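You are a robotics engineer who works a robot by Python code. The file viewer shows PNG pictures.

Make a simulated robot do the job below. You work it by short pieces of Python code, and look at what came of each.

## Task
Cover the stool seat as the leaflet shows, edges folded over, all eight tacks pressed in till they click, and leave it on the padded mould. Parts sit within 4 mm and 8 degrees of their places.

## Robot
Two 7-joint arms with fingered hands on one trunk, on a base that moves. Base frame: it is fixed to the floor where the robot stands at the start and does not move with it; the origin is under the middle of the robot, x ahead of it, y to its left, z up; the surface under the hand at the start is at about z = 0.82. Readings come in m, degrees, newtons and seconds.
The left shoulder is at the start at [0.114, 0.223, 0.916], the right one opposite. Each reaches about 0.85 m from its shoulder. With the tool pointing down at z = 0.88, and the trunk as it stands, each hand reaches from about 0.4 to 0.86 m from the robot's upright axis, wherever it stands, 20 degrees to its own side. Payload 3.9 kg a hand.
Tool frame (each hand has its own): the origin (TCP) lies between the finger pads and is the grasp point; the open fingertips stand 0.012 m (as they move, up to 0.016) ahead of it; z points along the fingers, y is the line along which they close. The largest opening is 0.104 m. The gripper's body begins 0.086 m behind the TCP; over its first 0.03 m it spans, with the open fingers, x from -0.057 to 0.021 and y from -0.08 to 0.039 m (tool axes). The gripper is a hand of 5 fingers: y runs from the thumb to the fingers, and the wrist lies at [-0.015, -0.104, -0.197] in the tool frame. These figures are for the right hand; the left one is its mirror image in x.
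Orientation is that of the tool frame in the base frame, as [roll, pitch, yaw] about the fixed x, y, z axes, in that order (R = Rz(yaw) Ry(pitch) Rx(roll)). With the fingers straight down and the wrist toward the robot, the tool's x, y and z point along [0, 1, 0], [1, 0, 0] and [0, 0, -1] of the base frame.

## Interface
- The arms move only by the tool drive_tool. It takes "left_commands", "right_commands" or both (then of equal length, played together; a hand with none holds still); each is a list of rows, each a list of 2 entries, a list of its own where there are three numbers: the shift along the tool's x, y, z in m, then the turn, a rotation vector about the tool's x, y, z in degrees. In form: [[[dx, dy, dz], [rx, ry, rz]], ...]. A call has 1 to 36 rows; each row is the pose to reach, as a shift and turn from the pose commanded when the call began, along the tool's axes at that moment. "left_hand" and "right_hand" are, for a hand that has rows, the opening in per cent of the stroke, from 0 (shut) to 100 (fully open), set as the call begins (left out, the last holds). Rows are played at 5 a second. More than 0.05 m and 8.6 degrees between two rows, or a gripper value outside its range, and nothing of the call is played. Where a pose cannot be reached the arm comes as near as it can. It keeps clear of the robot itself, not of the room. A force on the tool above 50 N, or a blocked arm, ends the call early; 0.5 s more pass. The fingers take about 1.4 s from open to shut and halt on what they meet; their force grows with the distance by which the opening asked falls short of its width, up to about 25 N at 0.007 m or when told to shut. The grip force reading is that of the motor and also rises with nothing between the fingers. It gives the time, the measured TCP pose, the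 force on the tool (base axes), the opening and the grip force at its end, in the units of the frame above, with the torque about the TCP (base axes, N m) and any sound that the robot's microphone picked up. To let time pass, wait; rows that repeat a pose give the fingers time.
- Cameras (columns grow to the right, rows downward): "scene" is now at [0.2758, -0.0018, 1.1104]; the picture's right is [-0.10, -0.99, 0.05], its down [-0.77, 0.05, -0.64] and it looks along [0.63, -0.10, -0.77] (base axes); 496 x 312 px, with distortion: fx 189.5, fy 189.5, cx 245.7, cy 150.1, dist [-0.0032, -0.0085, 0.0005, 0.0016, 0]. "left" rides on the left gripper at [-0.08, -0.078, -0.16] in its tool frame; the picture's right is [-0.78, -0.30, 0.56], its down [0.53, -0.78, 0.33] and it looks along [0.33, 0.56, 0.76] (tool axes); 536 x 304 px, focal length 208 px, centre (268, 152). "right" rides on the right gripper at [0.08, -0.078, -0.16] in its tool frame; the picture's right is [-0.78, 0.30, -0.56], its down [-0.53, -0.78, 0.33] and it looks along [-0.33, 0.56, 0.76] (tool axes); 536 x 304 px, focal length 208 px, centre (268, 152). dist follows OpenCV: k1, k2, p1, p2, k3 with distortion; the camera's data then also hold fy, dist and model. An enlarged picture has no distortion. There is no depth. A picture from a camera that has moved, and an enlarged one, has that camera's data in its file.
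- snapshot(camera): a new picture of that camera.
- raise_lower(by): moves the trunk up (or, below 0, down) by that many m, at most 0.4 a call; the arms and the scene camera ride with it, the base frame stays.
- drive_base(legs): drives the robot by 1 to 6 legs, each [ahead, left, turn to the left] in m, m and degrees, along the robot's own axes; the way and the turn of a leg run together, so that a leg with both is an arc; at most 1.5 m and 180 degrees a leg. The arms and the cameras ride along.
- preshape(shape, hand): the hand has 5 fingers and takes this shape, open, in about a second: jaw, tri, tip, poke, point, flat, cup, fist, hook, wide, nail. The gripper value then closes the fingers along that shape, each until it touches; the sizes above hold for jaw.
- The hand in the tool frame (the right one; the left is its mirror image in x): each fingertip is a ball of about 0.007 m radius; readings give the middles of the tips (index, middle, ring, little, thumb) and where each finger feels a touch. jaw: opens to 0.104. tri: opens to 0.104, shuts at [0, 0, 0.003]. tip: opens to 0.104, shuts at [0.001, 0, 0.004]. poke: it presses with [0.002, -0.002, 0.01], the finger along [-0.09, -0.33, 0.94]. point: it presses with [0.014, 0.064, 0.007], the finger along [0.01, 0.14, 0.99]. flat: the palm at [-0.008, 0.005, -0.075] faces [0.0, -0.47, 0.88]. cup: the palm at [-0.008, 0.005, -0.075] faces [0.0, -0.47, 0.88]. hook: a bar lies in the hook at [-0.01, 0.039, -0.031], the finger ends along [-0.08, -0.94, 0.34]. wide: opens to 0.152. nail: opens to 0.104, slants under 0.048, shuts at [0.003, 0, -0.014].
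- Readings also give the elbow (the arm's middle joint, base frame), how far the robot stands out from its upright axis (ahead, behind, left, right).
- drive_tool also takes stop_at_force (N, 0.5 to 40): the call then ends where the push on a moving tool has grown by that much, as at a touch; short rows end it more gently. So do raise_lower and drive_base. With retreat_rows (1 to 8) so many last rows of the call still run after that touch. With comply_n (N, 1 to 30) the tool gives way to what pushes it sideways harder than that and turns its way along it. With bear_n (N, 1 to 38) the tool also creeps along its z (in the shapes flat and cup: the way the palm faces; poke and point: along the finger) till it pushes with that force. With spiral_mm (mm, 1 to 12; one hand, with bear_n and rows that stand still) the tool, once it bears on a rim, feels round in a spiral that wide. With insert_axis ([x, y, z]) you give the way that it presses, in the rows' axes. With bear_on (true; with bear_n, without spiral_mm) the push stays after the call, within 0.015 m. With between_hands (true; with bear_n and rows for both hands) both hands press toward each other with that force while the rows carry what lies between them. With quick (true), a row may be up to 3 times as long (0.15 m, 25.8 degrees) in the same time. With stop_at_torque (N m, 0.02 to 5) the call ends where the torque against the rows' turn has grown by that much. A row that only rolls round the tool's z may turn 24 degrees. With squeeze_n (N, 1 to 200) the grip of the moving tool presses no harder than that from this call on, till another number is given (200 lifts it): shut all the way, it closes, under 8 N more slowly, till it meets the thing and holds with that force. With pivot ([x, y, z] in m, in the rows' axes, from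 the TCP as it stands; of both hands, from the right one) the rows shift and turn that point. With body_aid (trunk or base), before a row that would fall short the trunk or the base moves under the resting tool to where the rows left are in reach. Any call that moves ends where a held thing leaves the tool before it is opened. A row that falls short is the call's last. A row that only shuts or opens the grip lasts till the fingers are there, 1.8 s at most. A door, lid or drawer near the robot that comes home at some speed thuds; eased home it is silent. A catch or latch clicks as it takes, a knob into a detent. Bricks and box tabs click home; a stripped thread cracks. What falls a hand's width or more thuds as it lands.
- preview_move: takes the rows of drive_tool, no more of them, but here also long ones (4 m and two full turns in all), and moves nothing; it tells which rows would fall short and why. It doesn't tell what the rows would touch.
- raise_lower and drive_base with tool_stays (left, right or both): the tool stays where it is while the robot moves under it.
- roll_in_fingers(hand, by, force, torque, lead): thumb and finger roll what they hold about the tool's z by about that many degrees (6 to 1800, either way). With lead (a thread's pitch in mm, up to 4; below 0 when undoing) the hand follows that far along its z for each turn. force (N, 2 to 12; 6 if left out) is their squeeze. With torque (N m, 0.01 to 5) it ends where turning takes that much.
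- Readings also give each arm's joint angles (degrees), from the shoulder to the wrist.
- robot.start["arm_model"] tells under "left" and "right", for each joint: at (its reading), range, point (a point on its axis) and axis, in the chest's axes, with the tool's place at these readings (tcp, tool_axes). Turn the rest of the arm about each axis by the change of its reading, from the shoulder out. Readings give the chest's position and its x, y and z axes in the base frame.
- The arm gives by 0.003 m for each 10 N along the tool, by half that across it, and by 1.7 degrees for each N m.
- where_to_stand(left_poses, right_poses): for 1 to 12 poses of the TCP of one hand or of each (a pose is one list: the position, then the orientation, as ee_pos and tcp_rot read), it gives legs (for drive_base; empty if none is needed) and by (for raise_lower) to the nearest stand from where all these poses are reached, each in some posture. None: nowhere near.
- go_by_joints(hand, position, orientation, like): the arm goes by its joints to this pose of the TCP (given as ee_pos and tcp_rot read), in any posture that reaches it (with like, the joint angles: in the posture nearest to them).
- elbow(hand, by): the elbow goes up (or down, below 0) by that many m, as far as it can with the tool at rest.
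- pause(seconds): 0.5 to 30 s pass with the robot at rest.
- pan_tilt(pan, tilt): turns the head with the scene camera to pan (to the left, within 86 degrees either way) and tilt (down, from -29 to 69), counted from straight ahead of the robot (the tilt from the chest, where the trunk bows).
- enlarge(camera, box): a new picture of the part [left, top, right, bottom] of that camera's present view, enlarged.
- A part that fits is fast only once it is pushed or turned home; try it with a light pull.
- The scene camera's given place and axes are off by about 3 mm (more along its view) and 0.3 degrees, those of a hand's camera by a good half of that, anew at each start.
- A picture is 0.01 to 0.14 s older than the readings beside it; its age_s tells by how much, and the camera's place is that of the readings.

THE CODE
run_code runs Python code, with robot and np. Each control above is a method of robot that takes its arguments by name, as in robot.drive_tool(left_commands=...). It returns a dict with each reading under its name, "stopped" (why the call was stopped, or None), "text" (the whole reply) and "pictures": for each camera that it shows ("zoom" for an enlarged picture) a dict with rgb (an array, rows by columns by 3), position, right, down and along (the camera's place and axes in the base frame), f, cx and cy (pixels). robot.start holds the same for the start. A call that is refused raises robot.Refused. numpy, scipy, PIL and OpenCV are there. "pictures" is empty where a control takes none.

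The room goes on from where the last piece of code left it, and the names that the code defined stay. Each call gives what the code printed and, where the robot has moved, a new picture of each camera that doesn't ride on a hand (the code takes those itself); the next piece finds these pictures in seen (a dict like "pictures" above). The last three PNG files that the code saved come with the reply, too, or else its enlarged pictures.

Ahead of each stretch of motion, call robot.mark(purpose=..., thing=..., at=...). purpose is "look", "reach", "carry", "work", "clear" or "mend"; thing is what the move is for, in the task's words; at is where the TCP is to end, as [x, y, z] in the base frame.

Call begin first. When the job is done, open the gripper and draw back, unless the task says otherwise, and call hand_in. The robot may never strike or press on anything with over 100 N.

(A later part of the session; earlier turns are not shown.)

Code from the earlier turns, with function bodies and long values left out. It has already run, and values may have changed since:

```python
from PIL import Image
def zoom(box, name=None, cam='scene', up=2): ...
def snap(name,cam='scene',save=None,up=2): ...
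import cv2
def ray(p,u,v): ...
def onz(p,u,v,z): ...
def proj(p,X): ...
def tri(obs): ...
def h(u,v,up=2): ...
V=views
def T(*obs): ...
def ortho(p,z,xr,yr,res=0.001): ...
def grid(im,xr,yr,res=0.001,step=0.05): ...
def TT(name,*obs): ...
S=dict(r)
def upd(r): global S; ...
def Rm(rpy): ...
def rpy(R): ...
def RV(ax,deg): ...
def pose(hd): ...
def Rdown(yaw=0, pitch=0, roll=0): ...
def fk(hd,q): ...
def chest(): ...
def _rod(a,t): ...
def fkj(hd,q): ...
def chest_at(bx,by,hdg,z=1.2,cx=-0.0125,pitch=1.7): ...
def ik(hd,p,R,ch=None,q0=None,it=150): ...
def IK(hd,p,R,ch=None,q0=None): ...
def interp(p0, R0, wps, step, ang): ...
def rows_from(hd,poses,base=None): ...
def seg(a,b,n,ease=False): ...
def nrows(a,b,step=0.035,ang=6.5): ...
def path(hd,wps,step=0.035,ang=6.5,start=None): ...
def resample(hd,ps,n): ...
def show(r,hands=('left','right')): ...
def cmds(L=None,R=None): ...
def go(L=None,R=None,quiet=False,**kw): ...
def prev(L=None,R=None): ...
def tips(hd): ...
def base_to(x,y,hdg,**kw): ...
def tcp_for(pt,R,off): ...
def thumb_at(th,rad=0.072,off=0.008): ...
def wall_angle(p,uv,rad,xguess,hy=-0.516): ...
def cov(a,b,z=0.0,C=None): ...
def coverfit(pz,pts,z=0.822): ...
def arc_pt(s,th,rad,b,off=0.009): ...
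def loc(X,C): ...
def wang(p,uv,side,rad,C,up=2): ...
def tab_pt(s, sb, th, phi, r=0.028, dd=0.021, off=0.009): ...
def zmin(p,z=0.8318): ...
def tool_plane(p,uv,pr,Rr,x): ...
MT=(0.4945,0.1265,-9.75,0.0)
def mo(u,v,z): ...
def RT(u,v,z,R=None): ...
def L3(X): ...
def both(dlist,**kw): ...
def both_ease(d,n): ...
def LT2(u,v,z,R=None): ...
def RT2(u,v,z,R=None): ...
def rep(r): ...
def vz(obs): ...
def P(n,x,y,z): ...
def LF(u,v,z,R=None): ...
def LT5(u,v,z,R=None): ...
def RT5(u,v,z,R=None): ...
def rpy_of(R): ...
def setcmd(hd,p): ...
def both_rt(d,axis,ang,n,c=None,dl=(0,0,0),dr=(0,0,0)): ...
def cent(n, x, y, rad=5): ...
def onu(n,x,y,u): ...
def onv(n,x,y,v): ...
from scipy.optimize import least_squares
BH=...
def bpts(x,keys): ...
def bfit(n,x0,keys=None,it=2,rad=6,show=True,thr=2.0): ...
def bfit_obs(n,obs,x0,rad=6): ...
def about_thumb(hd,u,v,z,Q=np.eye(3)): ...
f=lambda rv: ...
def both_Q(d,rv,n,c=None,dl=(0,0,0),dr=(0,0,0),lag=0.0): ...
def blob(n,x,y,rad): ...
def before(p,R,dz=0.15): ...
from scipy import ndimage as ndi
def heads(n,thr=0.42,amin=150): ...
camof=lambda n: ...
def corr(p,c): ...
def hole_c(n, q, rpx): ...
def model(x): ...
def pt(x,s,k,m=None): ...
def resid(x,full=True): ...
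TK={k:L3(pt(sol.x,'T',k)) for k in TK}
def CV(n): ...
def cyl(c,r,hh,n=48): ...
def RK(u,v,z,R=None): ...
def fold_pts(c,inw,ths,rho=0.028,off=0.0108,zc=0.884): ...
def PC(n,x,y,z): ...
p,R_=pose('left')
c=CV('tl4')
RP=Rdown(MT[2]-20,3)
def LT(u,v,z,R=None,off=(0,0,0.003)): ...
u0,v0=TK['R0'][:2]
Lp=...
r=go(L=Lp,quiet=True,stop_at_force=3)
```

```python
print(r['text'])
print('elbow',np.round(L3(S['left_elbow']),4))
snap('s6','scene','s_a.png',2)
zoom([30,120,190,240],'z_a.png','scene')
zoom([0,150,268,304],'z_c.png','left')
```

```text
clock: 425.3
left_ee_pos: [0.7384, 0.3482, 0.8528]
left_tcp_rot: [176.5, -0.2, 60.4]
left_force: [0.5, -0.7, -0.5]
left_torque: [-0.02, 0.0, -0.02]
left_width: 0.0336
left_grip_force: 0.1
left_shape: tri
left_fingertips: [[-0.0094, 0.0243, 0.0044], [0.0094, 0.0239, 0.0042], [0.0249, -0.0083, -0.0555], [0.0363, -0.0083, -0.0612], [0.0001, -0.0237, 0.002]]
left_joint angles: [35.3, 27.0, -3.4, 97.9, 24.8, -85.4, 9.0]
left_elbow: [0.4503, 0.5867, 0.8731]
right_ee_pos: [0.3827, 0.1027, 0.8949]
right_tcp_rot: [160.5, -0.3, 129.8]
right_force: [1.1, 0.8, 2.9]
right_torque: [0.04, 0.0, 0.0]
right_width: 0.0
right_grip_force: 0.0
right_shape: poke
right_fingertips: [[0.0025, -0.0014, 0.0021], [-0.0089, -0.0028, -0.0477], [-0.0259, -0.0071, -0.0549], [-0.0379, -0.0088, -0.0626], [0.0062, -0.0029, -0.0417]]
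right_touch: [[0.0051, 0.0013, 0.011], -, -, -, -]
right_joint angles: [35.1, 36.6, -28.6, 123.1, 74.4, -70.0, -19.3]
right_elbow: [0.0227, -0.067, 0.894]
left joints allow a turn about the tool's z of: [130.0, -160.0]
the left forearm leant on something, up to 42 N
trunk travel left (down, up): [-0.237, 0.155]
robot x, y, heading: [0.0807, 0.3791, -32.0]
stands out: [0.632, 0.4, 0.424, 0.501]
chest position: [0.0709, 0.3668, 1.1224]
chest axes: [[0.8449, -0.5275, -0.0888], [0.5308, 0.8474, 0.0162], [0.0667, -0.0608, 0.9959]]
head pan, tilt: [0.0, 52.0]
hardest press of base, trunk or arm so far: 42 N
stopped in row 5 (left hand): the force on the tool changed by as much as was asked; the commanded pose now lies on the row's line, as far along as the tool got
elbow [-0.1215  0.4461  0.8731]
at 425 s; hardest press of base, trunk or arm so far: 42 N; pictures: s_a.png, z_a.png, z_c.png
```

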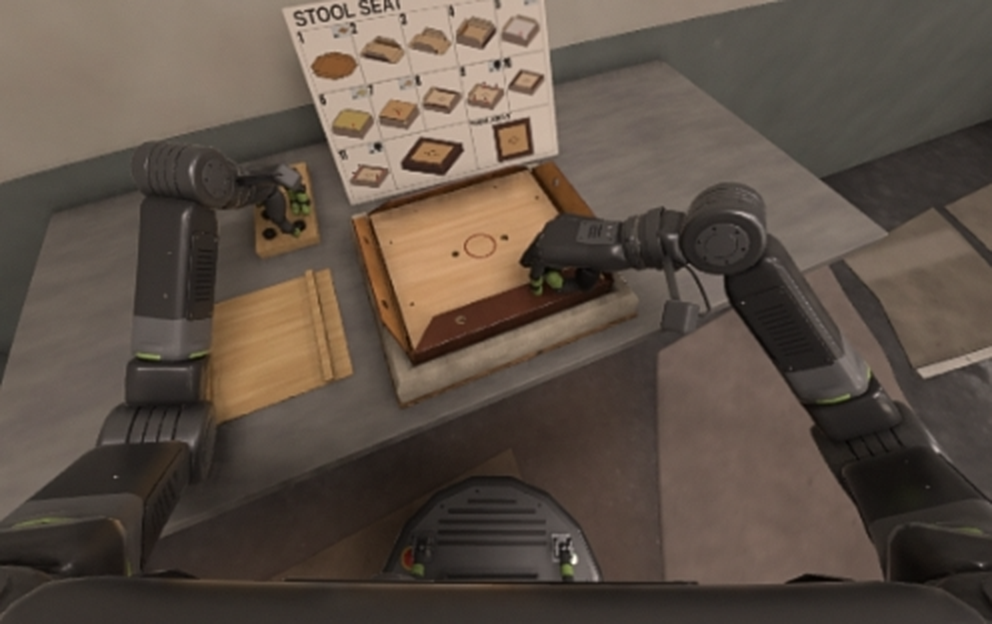

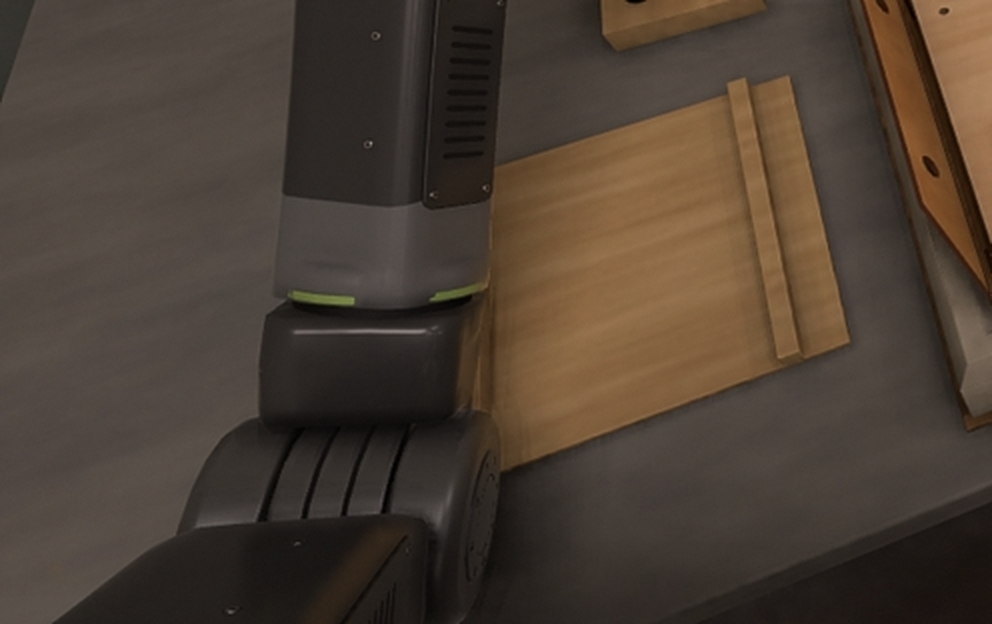

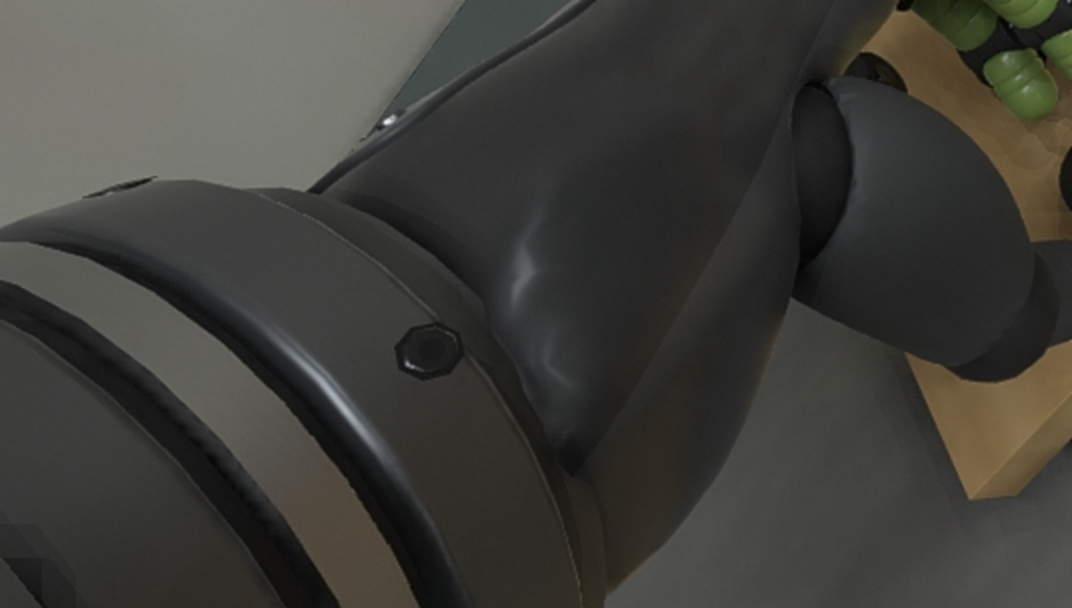

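```python
robot.mark(purpose="mend",thing="left elbow off the board stand",at=list(np.round(pose('left')[0],4)))
r=upd(robot.elbow(hand='left',by=0.10)); print(r['text']); rep(r)
print('elbow',np.round(L3(S['left_elbow']),4))
V['tl6']=zoom([235,135,335,245],'z_c.png','left')
V['s6']=zoom([120,95,160,125],'z_a.png','scene')
```

```text
clock: 426.6
left_ee_pos: [0.7377, 0.3484, 0.8517]
left_tcp_rot: [176.4, -0.5, 60.4]
left_force: [0.1, 0.0, 0.1]
left_torque: [0.02, -0.04, 0.02]
left_width: 0.0336
left_grip_force: 0.2
left_shape: tri
left_fingertips: [[-0.0094, 0.0243, 0.0044], [0.0094, 0.0239, 0.0042], [0.0249, -0.0083, -0.0555], [0.0363, -0.0083, -0.0612], [0.0001, -0.0237, 0.002]]
left_joint angles: [47.7, 52.3, -38.2, 97.9, 42.8, -69.0, 34.0]
left_elbow: [0.4945, 0.6829, 0.976]
right_ee_pos: [0.3823, 0.1029, 0.8965]
right_tcp_rot: [160.5, -0.3, 130.1]
right_force: [0.9, 1.1, 3.9]
right_torque: [0.0, 0.0, -0.02]
right_width: 0.0
right_grip_force: 0.0
right_shape: poke
right_fingertips: [[0.0042, -0.0072, 0.0], [-0.0089, -0.0028, -0.0477], [-0.0259, -0.0071, -0.0549], [-0.0379, -0.0088, -0.0626], [0.0062, -0.0029, -0.0417]]
right_touch: [[0.0028, -0.0059, 0.0084], -, -, -, -]
right_joint angles: [34.9, 36.8, -28.4, 123.0, 74.7, -69.9, -19.6]
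right_elbow: [0.0203, -0.0656, 0.8923]
the left forearm leant on something, up to 12 N
trunk travel left (down, up): [-0.237, 0.155]
robot x, y, heading: [0.081, 0.3792, -32.0]
stands out: [0.631, 0.4, 0.54, 0.501]
chest position: [0.0731, 0.3692, 1.1241]
chest axes: [[0.8447, -0.528, -0.0873], [0.531, 0.8472, 0.0142], [0.0665, -0.0584, 0.9961]]
head pan, tilt: [0.0, 52.0]
hardest press of base, trunk or arm so far: 42 N
left idx [0.222  0.2427 0.8488] th [0.18   0.268  0.8482] touch [] F [0.1 0.  0.1] w 0.0336 0.2
right idx [-0.1142 -0.0447  0.8941] th [-0.1219 -0.0511  0.9349] touch [array([-0.1105, -0.0425,  0.8866])] F [0.7 1.2 3.9] w 0.0 0.0
elbow [-0.0942  0.5484  0.976 ]
at 427 s; hardest press of base, trunk or arm so far: 42 N; pictures: scene, z_c.png, z_a.png
```

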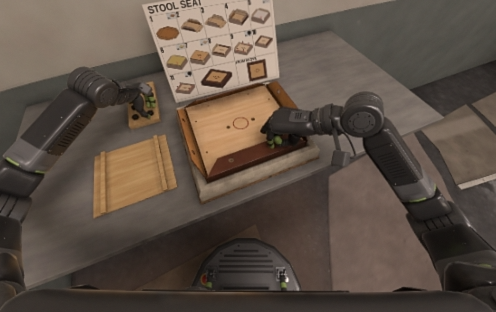

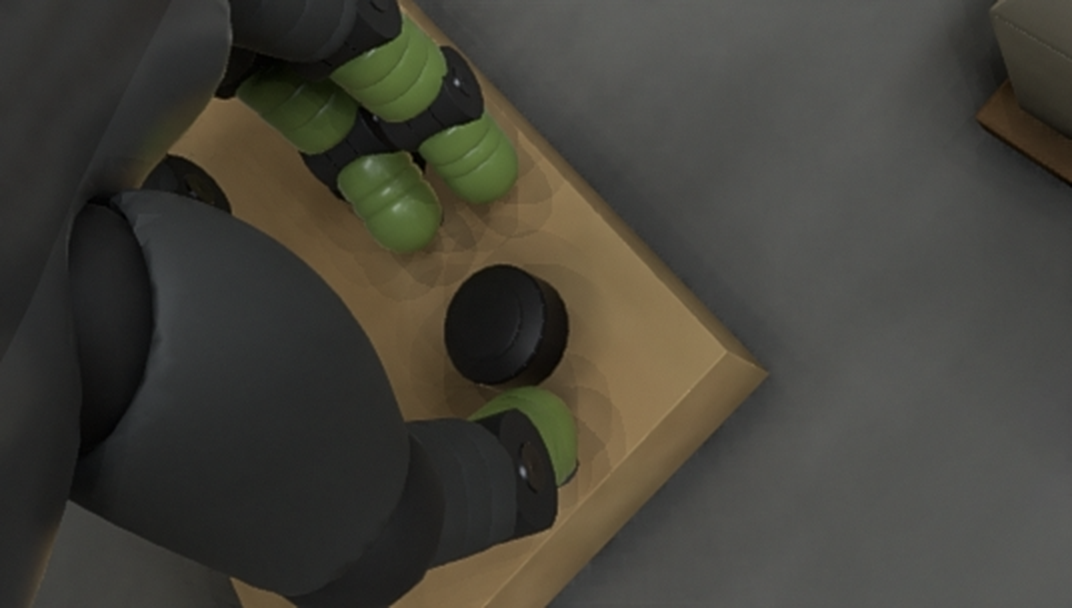

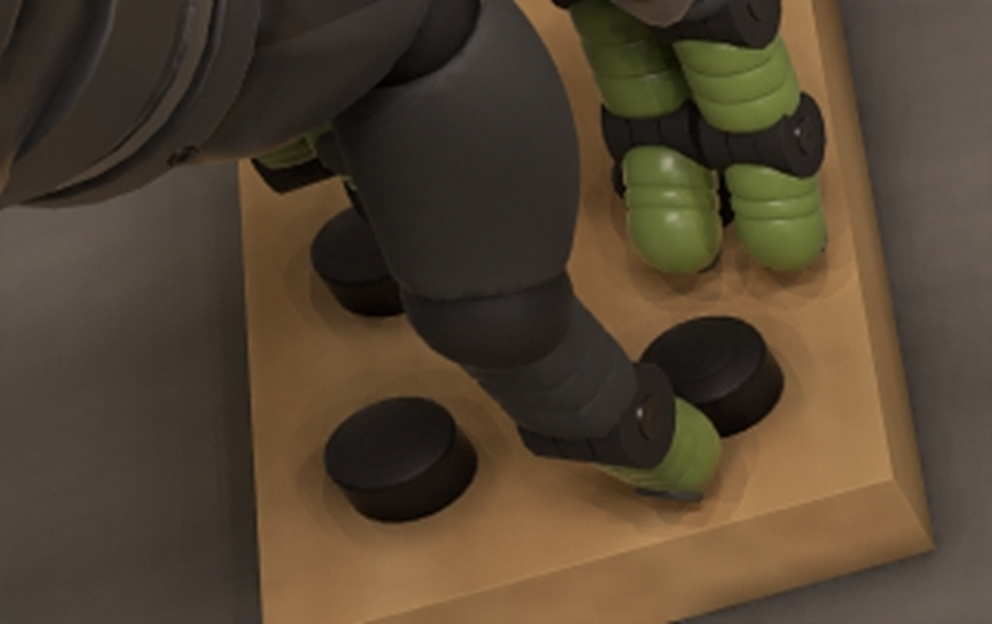

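```python
def headfit(n,guess,z=0.8423,r_=0.010,hh=0.0042,thr=None,show=None):
    # fit cylinder silhouette (u,v) to the dark blob in a zoomed picture
    c=CV(n);im=V[n]['rgb'].astype(float);g=ndi.gaussian_filter(im.max(2),0.6)
    q=proj(c,mo(guess[0],guess[1],z))[0]
    m=ndi.binary_fill_holes(g<(thr or 52));lab,k=ndi.label(ndi.binary_opening(m,iterations=2))
    i=lab[int(q[1]),int(q[0])];ys,xs=np.nonzero(lab==i)
    hull=cv2.convexHull(np.c_[xs,ys].astype(np.int32));Mm=cv2.moments(hull);ob=np.array([Mm['m10']/Mm['m00'],Mm['m01']/Mm['m00']])
    def cen(x):
        a,b=cyl(mo(x[0],x[1],z),r_,hh);pp=proj(c,np.r_[a,b]).astype(np.float32);M2=cv2.moments(cv2.convexHull(pp));return np.array([M2['m10']/M2['m00'],M2['m01']/M2['m00']]),M2['m00']
    s=least_squares(lambda x:cen(x)[0]-ob,np.array(guess[:2],float),diff_step=1e-3)
    return s.x,Mm['m00']/cen(s.x)[1]
for n in ('tl4','tl5','tl6'): print(n,headfit(n,TK['R0']))
p,R_=pose('left');print(np.round(L3(p+R_@[0,0,0.003]),4))
print(np.round([L3(t) for t in tips('left')[[0,1,4]]],4))
zoom([175,70,315,185],'z_a.png','scene')
```

```text
tl4 (array([0.1998, 0.2578]), 1.0452059647536311)
tl5 (array([0.2001, 0.2565]), 1.0244550939412382)
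tl6 (array([0.2001, 0.2578]), 1.0077634023766038)
[0.2023 0.2598 0.8487]
[[0.222  0.2427 0.8488]
 [0.228  0.2606 0.8491]
 [0.18   0.268  0.8482]]
at 427 s; hardest press of base, trunk or arm so far: 42 N; pictures: z_a.png
```

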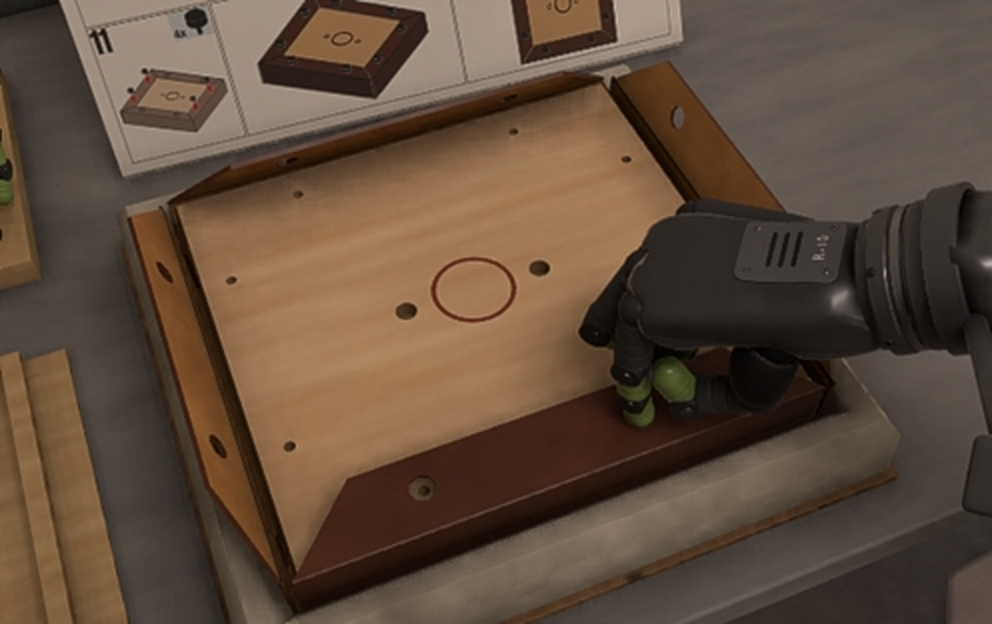

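```python
GO=(0,0.0018,0.003)
def LT(u,v,z,R=None,off=None): 
    R=RP if R is None else R; return (tcp_for(mo(u,v,z),R,GO if off is None else off),R)
def chk(r):
    for l in r['text'].split('\n'):
        if any(w in l for w in ('leant','sound','click','heard','thud','stopped','short','spiral','sank','slid','felt','left the')): print('  >>',l)
    print('  elbows z',S['left_elbow'][2],S['right_elbow'][2],'clock',S['clock'])
u0,v0=0.2001,0.2575
robot.mark(purpose="reach",thing="first tack",at=list(np.round(LT(u0,v0,0.846)[0],4)))
Lp=path('left',[(*LT(u0,v0,0.8487),1),(*LT(u0,v0,0.8470),1),(*LT(u0,v0,0.8455),1),(*LT(u0,v0,0.8440),1),(*LT(u0,v0,0.8425),1)])
r=go(L=Lp,quiet=True,stop_at_force=3); chk(r); rep(r)
print(np.round([L3(t) for t in tips('left')[[0,1,4]]],4))
V['tl7']=zoom([235,135,335,245],'z_c.png','left')
V['s7']=zoom([120,95,160,125],'z_a.png','scene')
```

```text
>> stopped in row 4 (left hand): the force on the tool changed by as much as was asked; the commanded pose now lies on the row's line, as far along as the tool got
  elbows z 0.9744 0.8935 clock 428.0
left idx [0.2191 0.2405 0.8482] th [0.1761 0.2662 0.8459] touch [array([0.1722, 0.2631, 0.8366])] F [-0.1  0.6  1. ] w 0.0314 0.0
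right idx [-0.1146 -0.0454  0.8947] th [-0.1219 -0.0507  0.9355] touch [array([-0.1092, -0.0479,  0.8889])] F [ 0.  -0.1  2.7] w 0.0 0.0
[[0.2191 0.2405 0.8482]
 [0.2251 0.2583 0.8483]
 [0.1761 0.2662 0.8459]]
at 428 s; hardest press of base, trunk or arm so far: 42 N; pictures: scene, z_c.png, z_a.png
```

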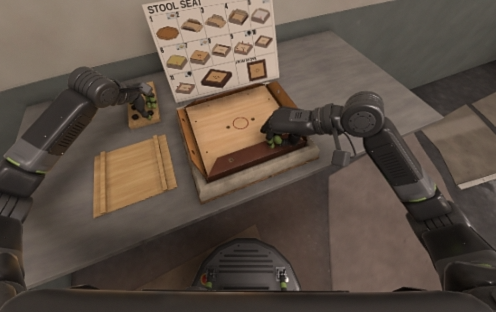

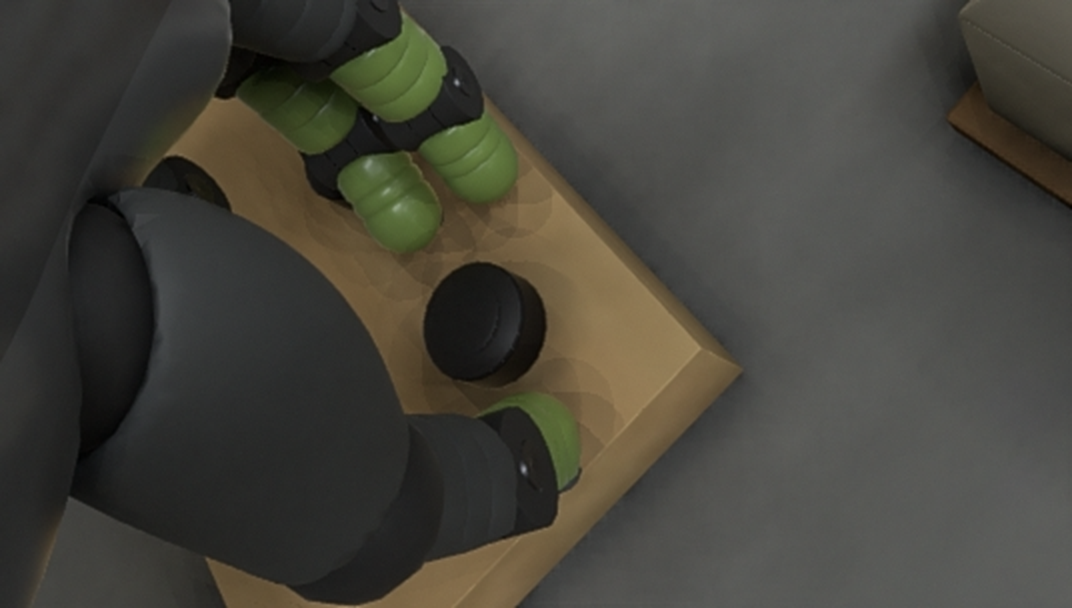

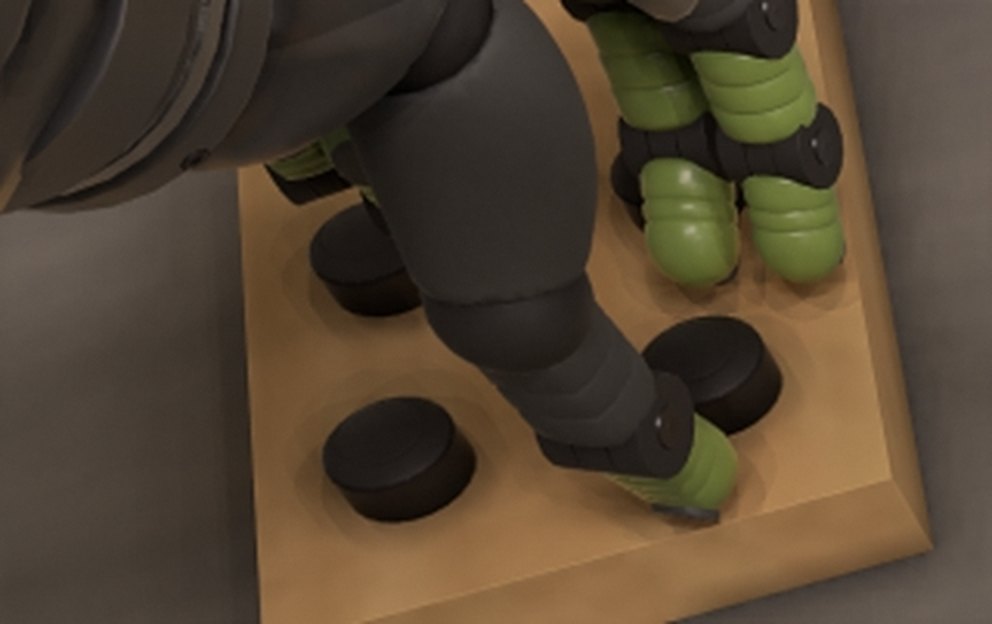

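```python
print(S['left_fingertips'],S['left_tcp_rot'])
Z=[[0,0,0],[0,0,0]]
r=upd(robot.drive_tool(left_commands=[Z,Z],bear_n=3)); chk(r); rep(r)
print(np.round([L3(t) for t in tips('left')[[0,1,4]]],4))
r=upd(robot.drive_tool(left_commands=[Z,Z],left_hand=0,squeeze_n=7,bear_n=3)); chk(r); rep(r)
print(np.round([L3(t) for t in tips('left')[[0,1,4]]],4),S['left_fingertips'])
V['tl8']=zoom([235,135,335,245],'z_c.png','left')
V['s8']=zoom([120,95,160,125],'z_a.png','scene')
```

```text
[[-0.0094, 0.0243, 0.0044], [0.0094, 0.0239, 0.0042], [0.0249, -0.0083, -0.0555], [0.0363, -0.0083, -0.0612], [0.0002, -0.0249, 0.0041]] [177.1, 0.1, 60.4]
  elbows z 0.9749 0.8958 clock 428.9
left idx [0.2188 0.2405 0.8478] th [0.1766 0.2662 0.8466] touch [array([0.1715, 0.2627, 0.8374])] F [ 0.1 -0.7  4.6] w 0.0325 0.1
right idx [-0.1152 -0.0459  0.8952] th [-0.1223 -0.0509  0.9355] touch [array([-0.1093, -0.0478,  0.8884])] F [ 0.7 -1.5  3.7] w 0.0 0.1
[[0.2188 0.2405 0.8478]
 [0.2248 0.2584 0.8479]
 [0.1766 0.2662 0.8466]]
  elbows z 0.9749 0.8958 clock 430.5
left idx [0.2042 0.2442 0.8478] th [0.1858 0.2606 0.8481] touch [array([0.2031, 0.2496, 0.8476]), array([0.2114, 0.26  , 0.8459]), array([0.1917, 0.2602, 0.8459])] F [-0.7  0.2  1.9] w 0.0102 6.5
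right idx [-0.1147 -0.0461  0.8948] th [-0.1218 -0.0512  0.9351] touch [array([-0.1096, -0.0473,  0.8886])] F [ 0.  -0.2  3.5] w 0.0 0.0
[[0.2042 0.2442 0.8478]
 [0.2162 0.2589 0.8486]
 [0.1858 0.2606 0.8481]] [[-0.009, 0.0082, 0.0041], [0.0088, 0.0145, 0.0036], [0.0249, -0.008, -0.0578], [0.0359, -0.0074, -0.0641], [0.0001, -0.0146, 0.0027]]
at 430 s; hardest press of base, trunk or arm so far: 42 N; pictures: scene, z_c.png, z_a.png
```

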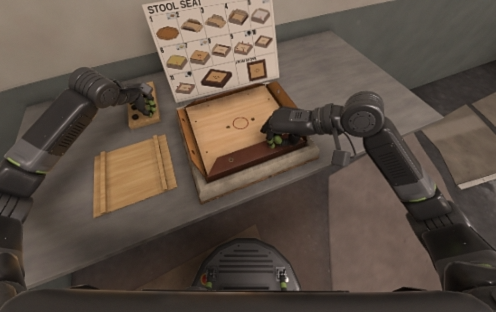

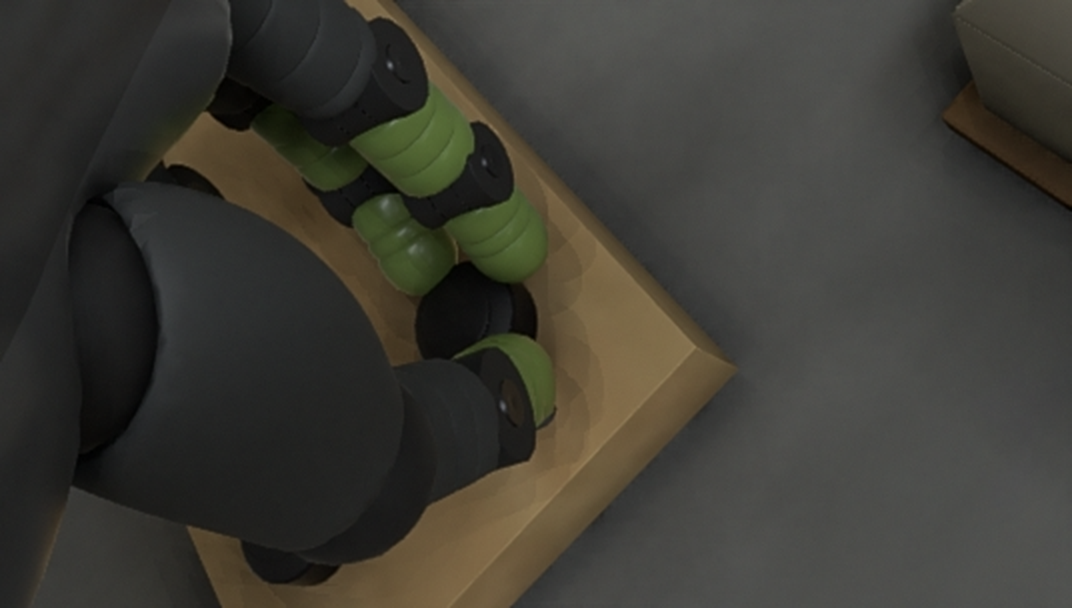

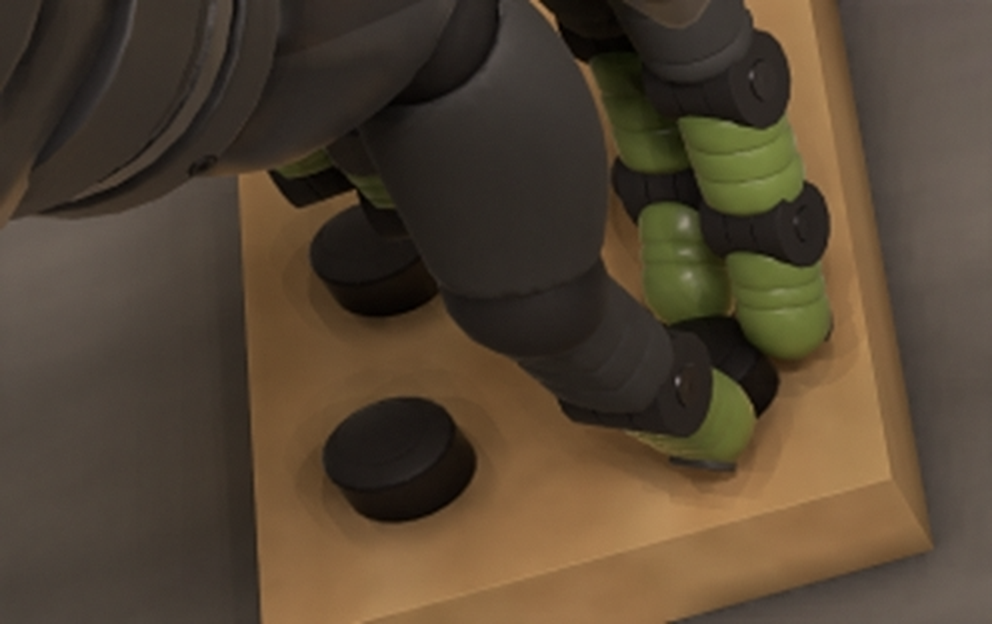

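```python
p,R_=pose('left')
robot.mark(purpose="carry",thing="first tack",at=list(np.round(mo(-0.107,0.068,0.90),4)))
Lp=[(p+[0,0,dz],R_) for dz in (0.005,0.012,0.020,0.028)]
r=go(L=Lp,quiet=True); chk(r); rep(r)
print(S['left_fingertips'])
V['tl9']=zoom([235,135,335,245],'z_c.png','left')
V['s9']=zoom([120,90,160,120],'z_a.png','scene')
```

```text
>> stopped in row 4 (left hand): the held thing left the tool; the commanded pose is now the measured one
  elbows z 0.9749 0.8958 clock 431.8
left idx [0.1998 0.2443 0.8623] th [0.1948 0.2573 0.8623] touch [] F [-0.5 -0.3  0. ] w 0.0001 3.8
right idx [-0.1147 -0.0471  0.8953] th [-0.1215 -0.0521  0.9355] touch [array([-0.107 , -0.0489,  0.8883])] F [-0.6 -1.4  1.9] w 0.0 0.1
[[-0.0095, 0.0032, 0.0037], [0.0096, 0.0065, 0.004], [0.025, -0.0078, -0.0559], [0.0359, -0.0087, -0.0622], [0.001, -0.0059, 0.0032]]
at 432 s; hardest press of base, trunk or arm so far: 42 N; pictures: scene, z_c.png, z_a.png
```

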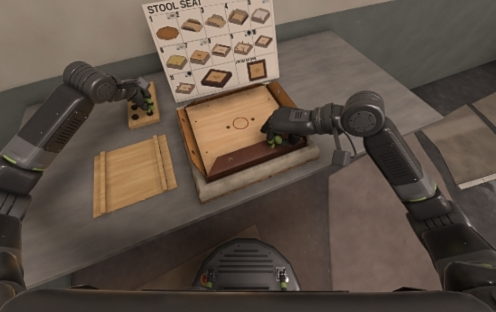

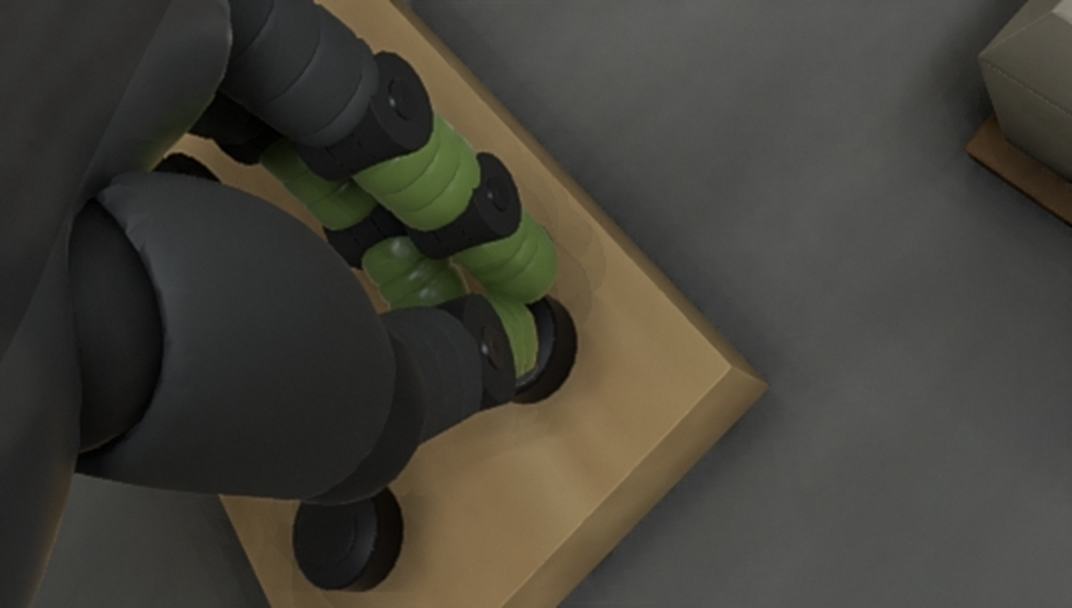

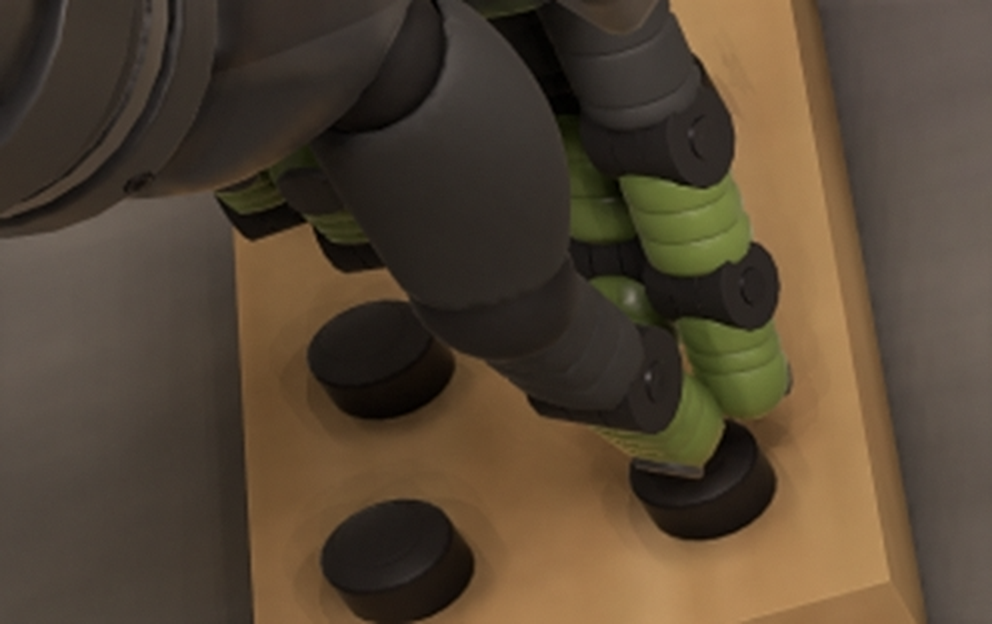

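```python
V['s10']=zoom([130,111,142,121],'z_a.png','scene')
V['tl10']=zoom([255,215,285,245],'z_c.png','left')
print({k:V['s10'][k] for k in ('f','cx','cy')},V['s10']['rgb'].shape)
```

```text
{'f': 2659.5, 'cx': 1796.3, 'cy': 637.1} (312, 496, 3)
at 432 s; hardest press of base, trunk or arm so far: 42 N; pictures: z_a.png, z_c.png
```

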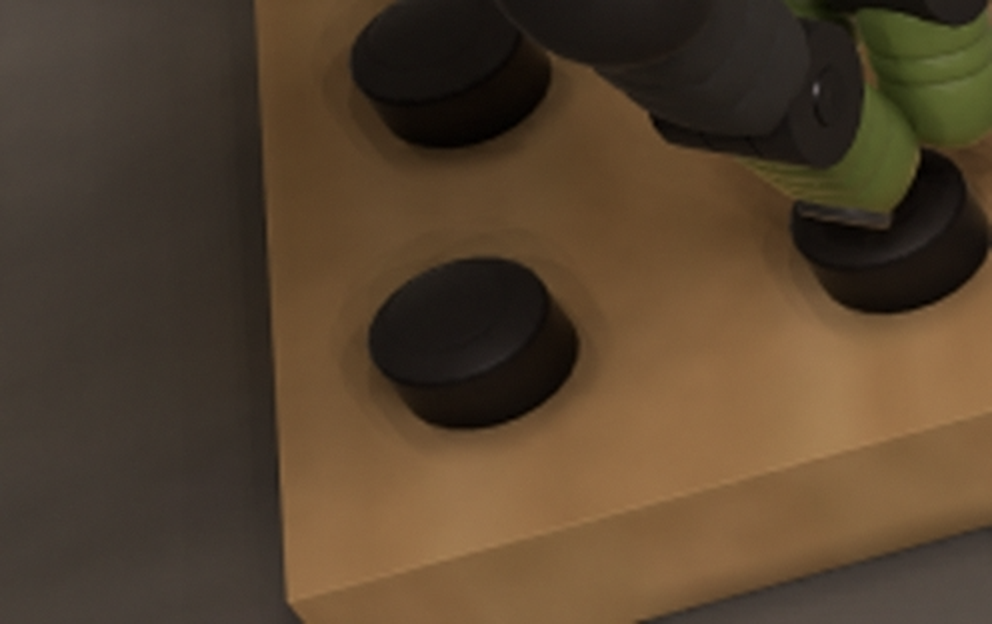

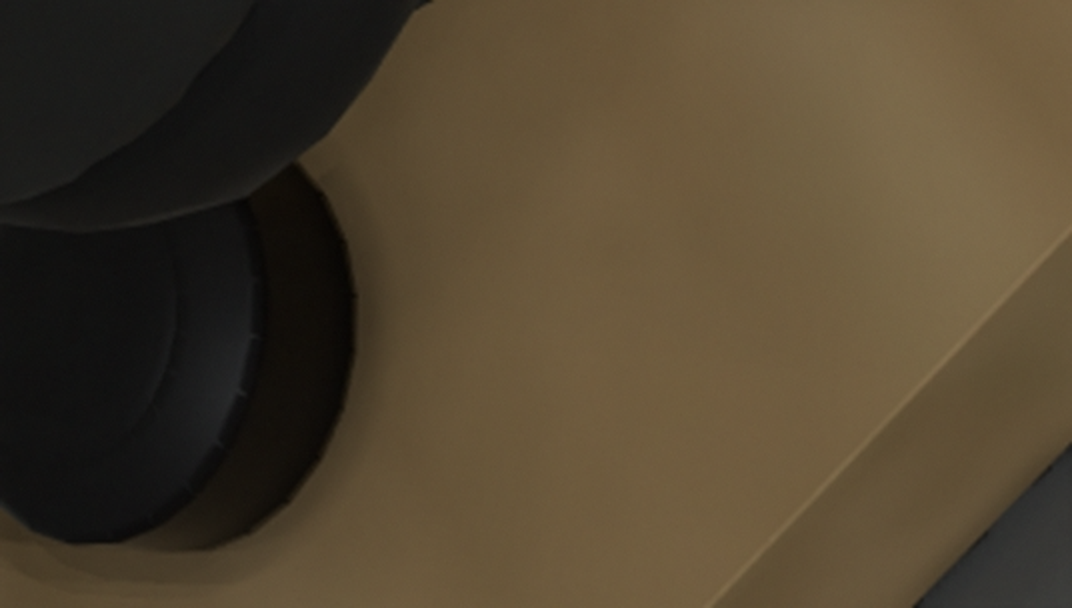

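```python
c=CV('s10')
top=[(369,342),(385,372),(430,386),(480,378),(525,352),(548,305),(535,275),(490,257),(440,264),(395,295)]
bot=[(420,418),(465,429),(520,418),(560,390),(579,347)]
def res(x):
    u,v,r_,hh=x;o=[]
    for pts,z in ((top,0.838+hh),(bot,0.838)):
        for q in pts:
            X=L3(onz(c,*h(*q),z));o.append(np.hypot(X[0]-u,X[1]-v)-r_)
    return np.array(o)*1e3
s=least_squares(res,[0.2013,0.3067,0.01,0.008],x_scale=1e-3);print(np.round(s.x,4),np.round(s.fun,2))
```

```text
[0.2024 0.3082 0.0104 0.0077] [-0.   -0.16 -0.08  0.19  0.35 -0.18 -0.32  0.09  0.46 -0.16 -0.04 -0.15  0.15  0.07 -0.22]
at 432 s; hardest press of base, trunk or arm so far: 42 N; pictures: none, as the robot has not moved
```

```python
CL=np.array([-0.08,-0.078,-0.16])
def toolpose_of(n):
    # tool pose recovered from a left-camera picture
    c=V[n];Rc=np.array([c['right'],c['down'],c['along']]).T
    return c['position'],Rc
p,R_=pose('left');pc,Rc=toolpose_of('tl9')
RCT=R_.T@Rc;PCT=R_.T@(np.array(pc)-p);print(np.round(RCT,3),np.round(PCT,4))
def tp(n):
    pc,Rc=toolpose_of(n);R=Rc@RCT.T;return np.array(pc)-R@PCT,R
for n in ('tl6','tl7'):
    x,a=headfit(n,TK['R0']);pp,RR=tp(n);print(n,x,a,'tcp',np.round(L3(pp),4),'tack in tool',np.round(RR.T@(mo(*x,0.846)-pp),4))
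pp,RR=tp('tl8');print('tl8 tcp',np.round(L3(pp),4),np.round(RR.T@(mo(0.2001,0.2575,0.846)-pp),4))
c=CV('tl8');a,b=cyl(mo(0.2001,0.2575,0.8423),0.010,0.004)
im=Image.fromarray(V['tl8']['rgb']).resize((536*2,304*2),Image.LANCZOS)
from PIL import ImageDraw
d=ImageDraw.Draw(im)
for q in proj(c,np.r_[a,b])*2+0.5: d.ellipse([q[0]-1,q[1]-1,q[0]+1,q[1]+1],fill=(255,0,0))
tp8=np.array([[-0.009,0.0082,0.0041],[0.0088,0.0145,0.0036],[0.0001,-0.0146,0.0027]])
for q in proj(c,pp+tp8@RR.T)*2+0.5:
    rr=0.007/0.2*c['f']*2; d.ellipse([q[0]-rr,q[1]-rr,q[0]+rr,q[1]+rr],outline=(255,255,0))
im.crop((300,150,700,480)).resize((1000,825),Image.LANCZOS).save('z_c.png')
```

```text
[[-0.778  0.534  0.332]
 [-0.296 -0.777  0.555]
 [ 0.554  0.334  0.762]] [-0.08   -0.0768 -0.1591]
tl6 [0.2001 0.2578] 1.0077634023766038 tcp [0.2028 0.2581 0.8538] tack in tool [-0.0012 -0.0029  0.0076]
tl7 [0.1984 0.2577] 0.9917353520705192 tcp [0.1988 0.2559 0.8518] tack in tool [ 0.0016 -0.0012  0.0058]
tl8 tcp [0.2    0.2546 0.8526] [ 0.0027 -0.0012  0.0066]
at 432 s; hardest press of base, trunk or arm so far: 42 N; pictures: z_c.png
```

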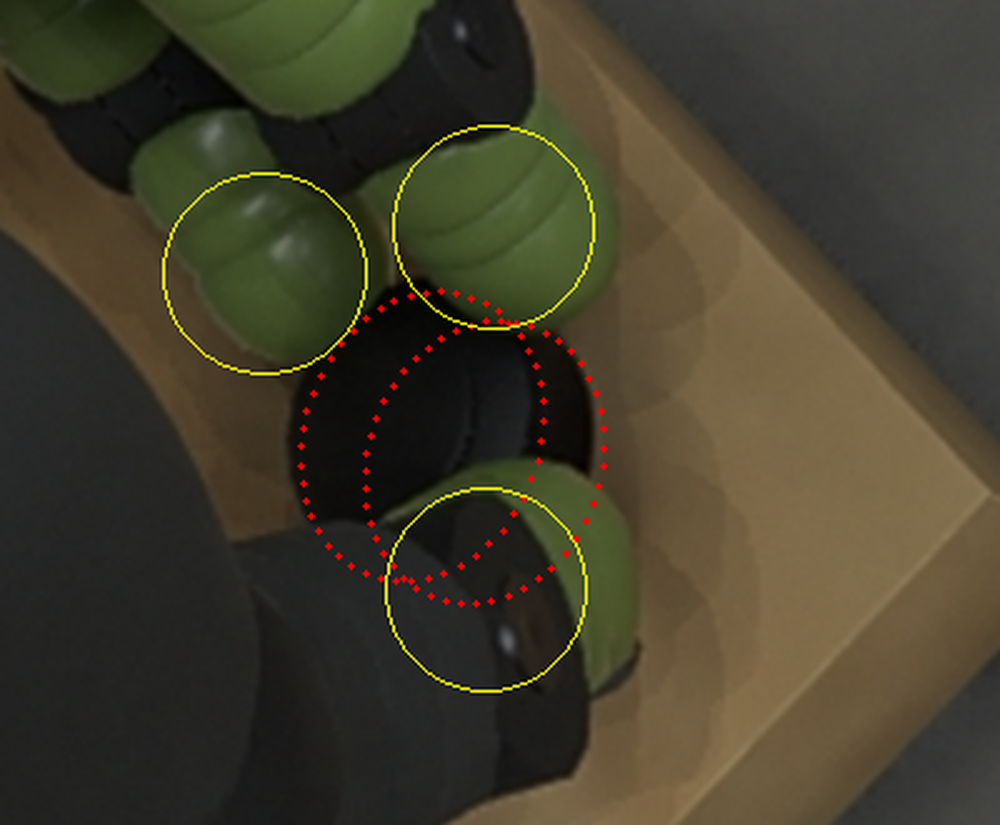

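```python
r=robot.snapshot(camera='left');print(r.keys());print(r['text'][:600])
print({k:v for k,v in r['pictures']['left'].items() if k!='rgb'})
r=robot.enlarge(camera='left',box=[235,135,335,245]);print(r.keys());print({k:v for k,v in r['pictures']['zoom'].items() if k!='rgb'})
print({k:v for k,v in robot.start['pictures']['left'].items() if k!='rgb'},robot.start['left_ee_pos'],robot.start['left_tcp_rot'])
```

```text
dict_keys(['stopped', 'text', 'taken', 'pictures'])
taken
{'position': array([0.6213, 0.3157, 1.0208]), 'right': array([-0.6169, -0.5441, -0.5686]), 'down': array([-0.3967,  0.839 , -0.3724]), 'along': array([ 0.6798, -0.0042, -0.7334]), 'f': 207.6, 'cx': 268.0, 'cy': 152.0, 'age_s': 0.017}
dict_keys(['stopped', 'text', '2.76 times; it has an f, cx and cy of its own', 'pictures'])
{'position': array([0.6213, 0.3157, 1.0208]), 'right': array([-0.6169, -0.5441, -0.5686]), 'down': array([-0.3967,  0.839 , -0.3724]), 'along': array([ 0.6798, -0.0042, -0.7334]), 'f': 573.8, 'cx': 221.0, 'cy': 47.0, 'age_s': 0.017}
{'position': array([0.3038, 0.2497, 1.2096]), 'right': array([-0.2954, -0.7755, -0.558 ]), 'down': array([-0.7767,  0.535 , -0.3323]), 'along': array([ 0.5563,  0.3353, -0.7604]), 'f': 207.6, 'cx': 268.0, 'cy': 152.0, 'age_s': 0.026} [0.3815, 0.3297, 1.05] [179.9, 0.1, 90.0]
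at 432 s; hardest press of base, trunk or arm so far: 42 N; pictures: 705_zoom.png
```

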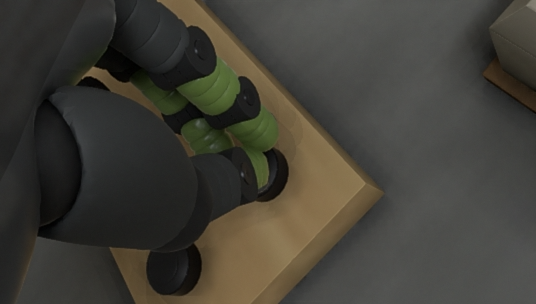

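```python
st=robot.start;R0_=Rm(st['left_tcp_rot']);c0=st['pictures']['left']
RCT=R0_.T@np.array([c0['right'],c0['down'],c0['along']]).T;PCT=R0_.T@(c0['position']-np.array(st['left_ee_pos']));print(np.round(PCT,4))
DT=np.array([0.0012,0.0004,0])
for n in ('tl4','tl5','tl6','tl7'):
    x,a=headfit(n,TK['R0'],z=0.8415);pp,RR=tp(n);print(n,'tcp',np.round(L3(pp),4),'tack',np.round(L3(mo(*x,0.8415)+RR@DT),4))
pp,RR=tp('tl8');print(np.round(L3(pp+RR@[0.0039,0.0001,0.0063]),4))
RP=Rdown(MT[2]-20,0.5)
u0,v0=0.2008,0.2588
GO=(0,0.0008,0.003)
robot.mark(purpose="mend",thing="first tack, gripped lower",at=list(np.round(LT(u0,v0,0.846)[0],4)))
Lp=path('left',[(*LT(u0,v0,0.863),2),(*LT(u0,v0,0.861),1),(*LT(u0,v0,0.856),1),(*LT(u0,v0,0.852),1)])
r=go(L=Lp,quiet=True,left_hand=26); chk(r); rep(r)
print(S['left_fingertips'])
V['tl11']=zoom([235,135,335,245],'z_c.png','left')
x,a=headfit('tl11',TK['R0'],z=0.8415);pp,RR=tp('tl11');print(a,'tcp',np.round(L3(pp),4),'tack',np.round(L3(mo(*x,0.8415)+RR@DT),4),'in tool',np.round(RR.T@(mo(*x,0.8455)-pp)+DT,4))
```

```text
[-0.0803 -0.0774 -0.1596]
tl4 tcp [0.1982 0.2561 0.8643] tack [0.201  0.259  0.8415]
tl5 tcp [0.2037 0.2552 0.853 ] tack [0.2014 0.2577 0.8415]
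tl6 tcp [0.2033 0.2572 0.8528] tack [0.2014 0.259  0.8415]
tl7 tcp [0.1992 0.255  0.8509] tack [0.1997 0.2589 0.8415]
[0.2022 0.2573 0.8454]
  elbows z 0.9758 0.8958 clock 433.2
left idx [0.2155 0.2451 0.8516] th [0.1796 0.2679 0.8519] touch [] F [ 0.8 -0.5 -1.5] w 0.0237 0.2
right idx [-0.1116 -0.0449  0.8949] th [-0.1214 -0.0517  0.9356] touch [array([-0.1068, -0.0475,  0.8885])] F [-0.3  0.6  1.7] w 0.0 0.1
[[-0.0088, 0.0201, 0.0043], [0.0095, 0.0212, 0.0046], [0.025, -0.0078, -0.0559], [0.0359, -0.0087, -0.0622], [0.0006, -0.0214, 0.0035]]
1.0707041158923494 tcp [0.2    0.2587 0.8552] tack [0.2021 0.2597 0.8415] in tool [0.0016 0.0016 0.0097]
at 433 s; hardest press of base, trunk or arm so far: 42 N; pictures: scene, z_c.png
```

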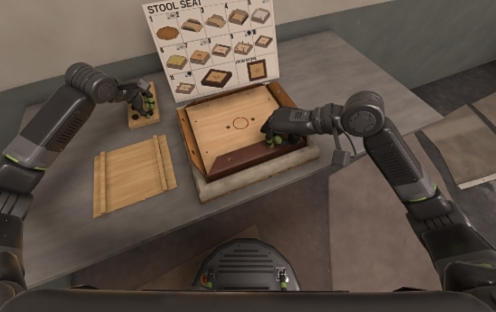

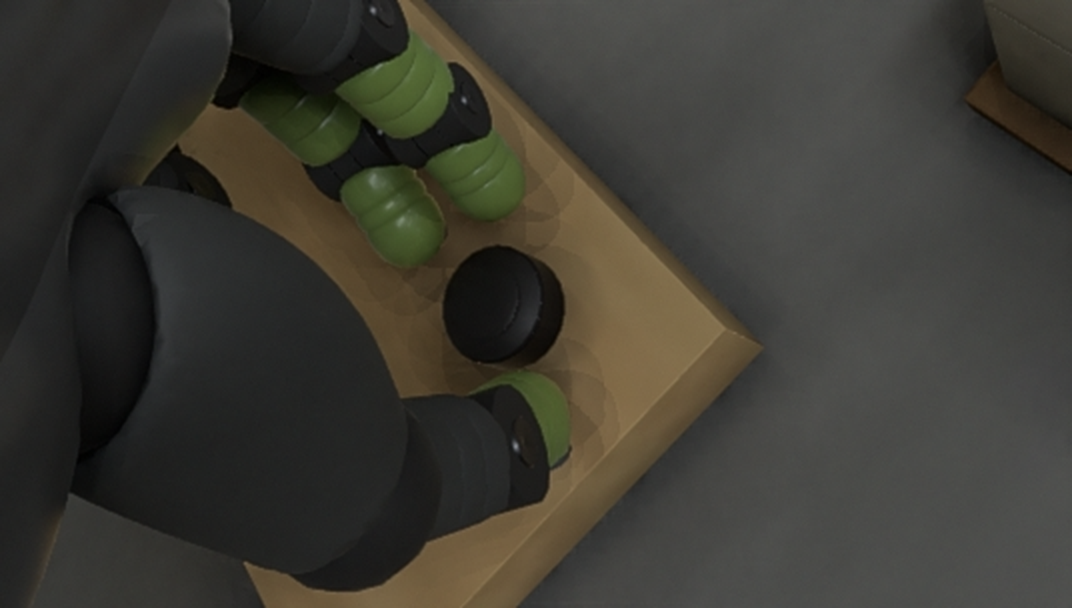

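```python
d=[0.0013,0.0005,0.0035]
r=upd(robot.drive_tool(left_commands=[[[d[0],d[1],0.002],[0.5,0,0]],[d,[1,0,0]],[d,[1,0,0]],[d,[1,0,0]],[d,[1,0,0]]],bear_n=5)); chk(r); rep(r)
print(np.round([L3(t) for t in tips('left')[[0,1,4]]],4),S['left_fingertips'],S['left_tcp_rot'])
V['tl12']=zoom([235,135,335,245],'z_b.png','left')
V['s12']=zoom([125,100,155,122],'z_a.png','scene')
```

```text
elbows z 0.9761 0.8958 clock 434.8
left idx [0.2174 0.2456 0.8458] th [0.1816 0.2687 0.8465] touch [array([0.1778, 0.2653, 0.8377])] F [-0.1  0.5  6.2] w 0.0279 0.1
right idx [-0.1153 -0.0443  0.8968] th [-0.1219 -0.0503  0.9367] touch [array([-0.1093, -0.0463,  0.8901])] F [0.6 0.8 1.4] w 0.0 0.1
[[0.2174 0.2456 0.8458]
 [0.2247 0.2624 0.8454]
 [0.1816 0.2687 0.8465]] [[-0.0088, 0.0201, 0.0043], [0.0095, 0.0212, 0.0046], [0.025, -0.0078, -0.0559], [0.0359, -0.0087, -0.0622], [0.0006, -0.0214, 0.0035]] [179.9, 0.4, 60.2]
at 435 s; hardest press of base, trunk or arm so far: 42 N; pictures: scene, z_b.png, z_a.png
```

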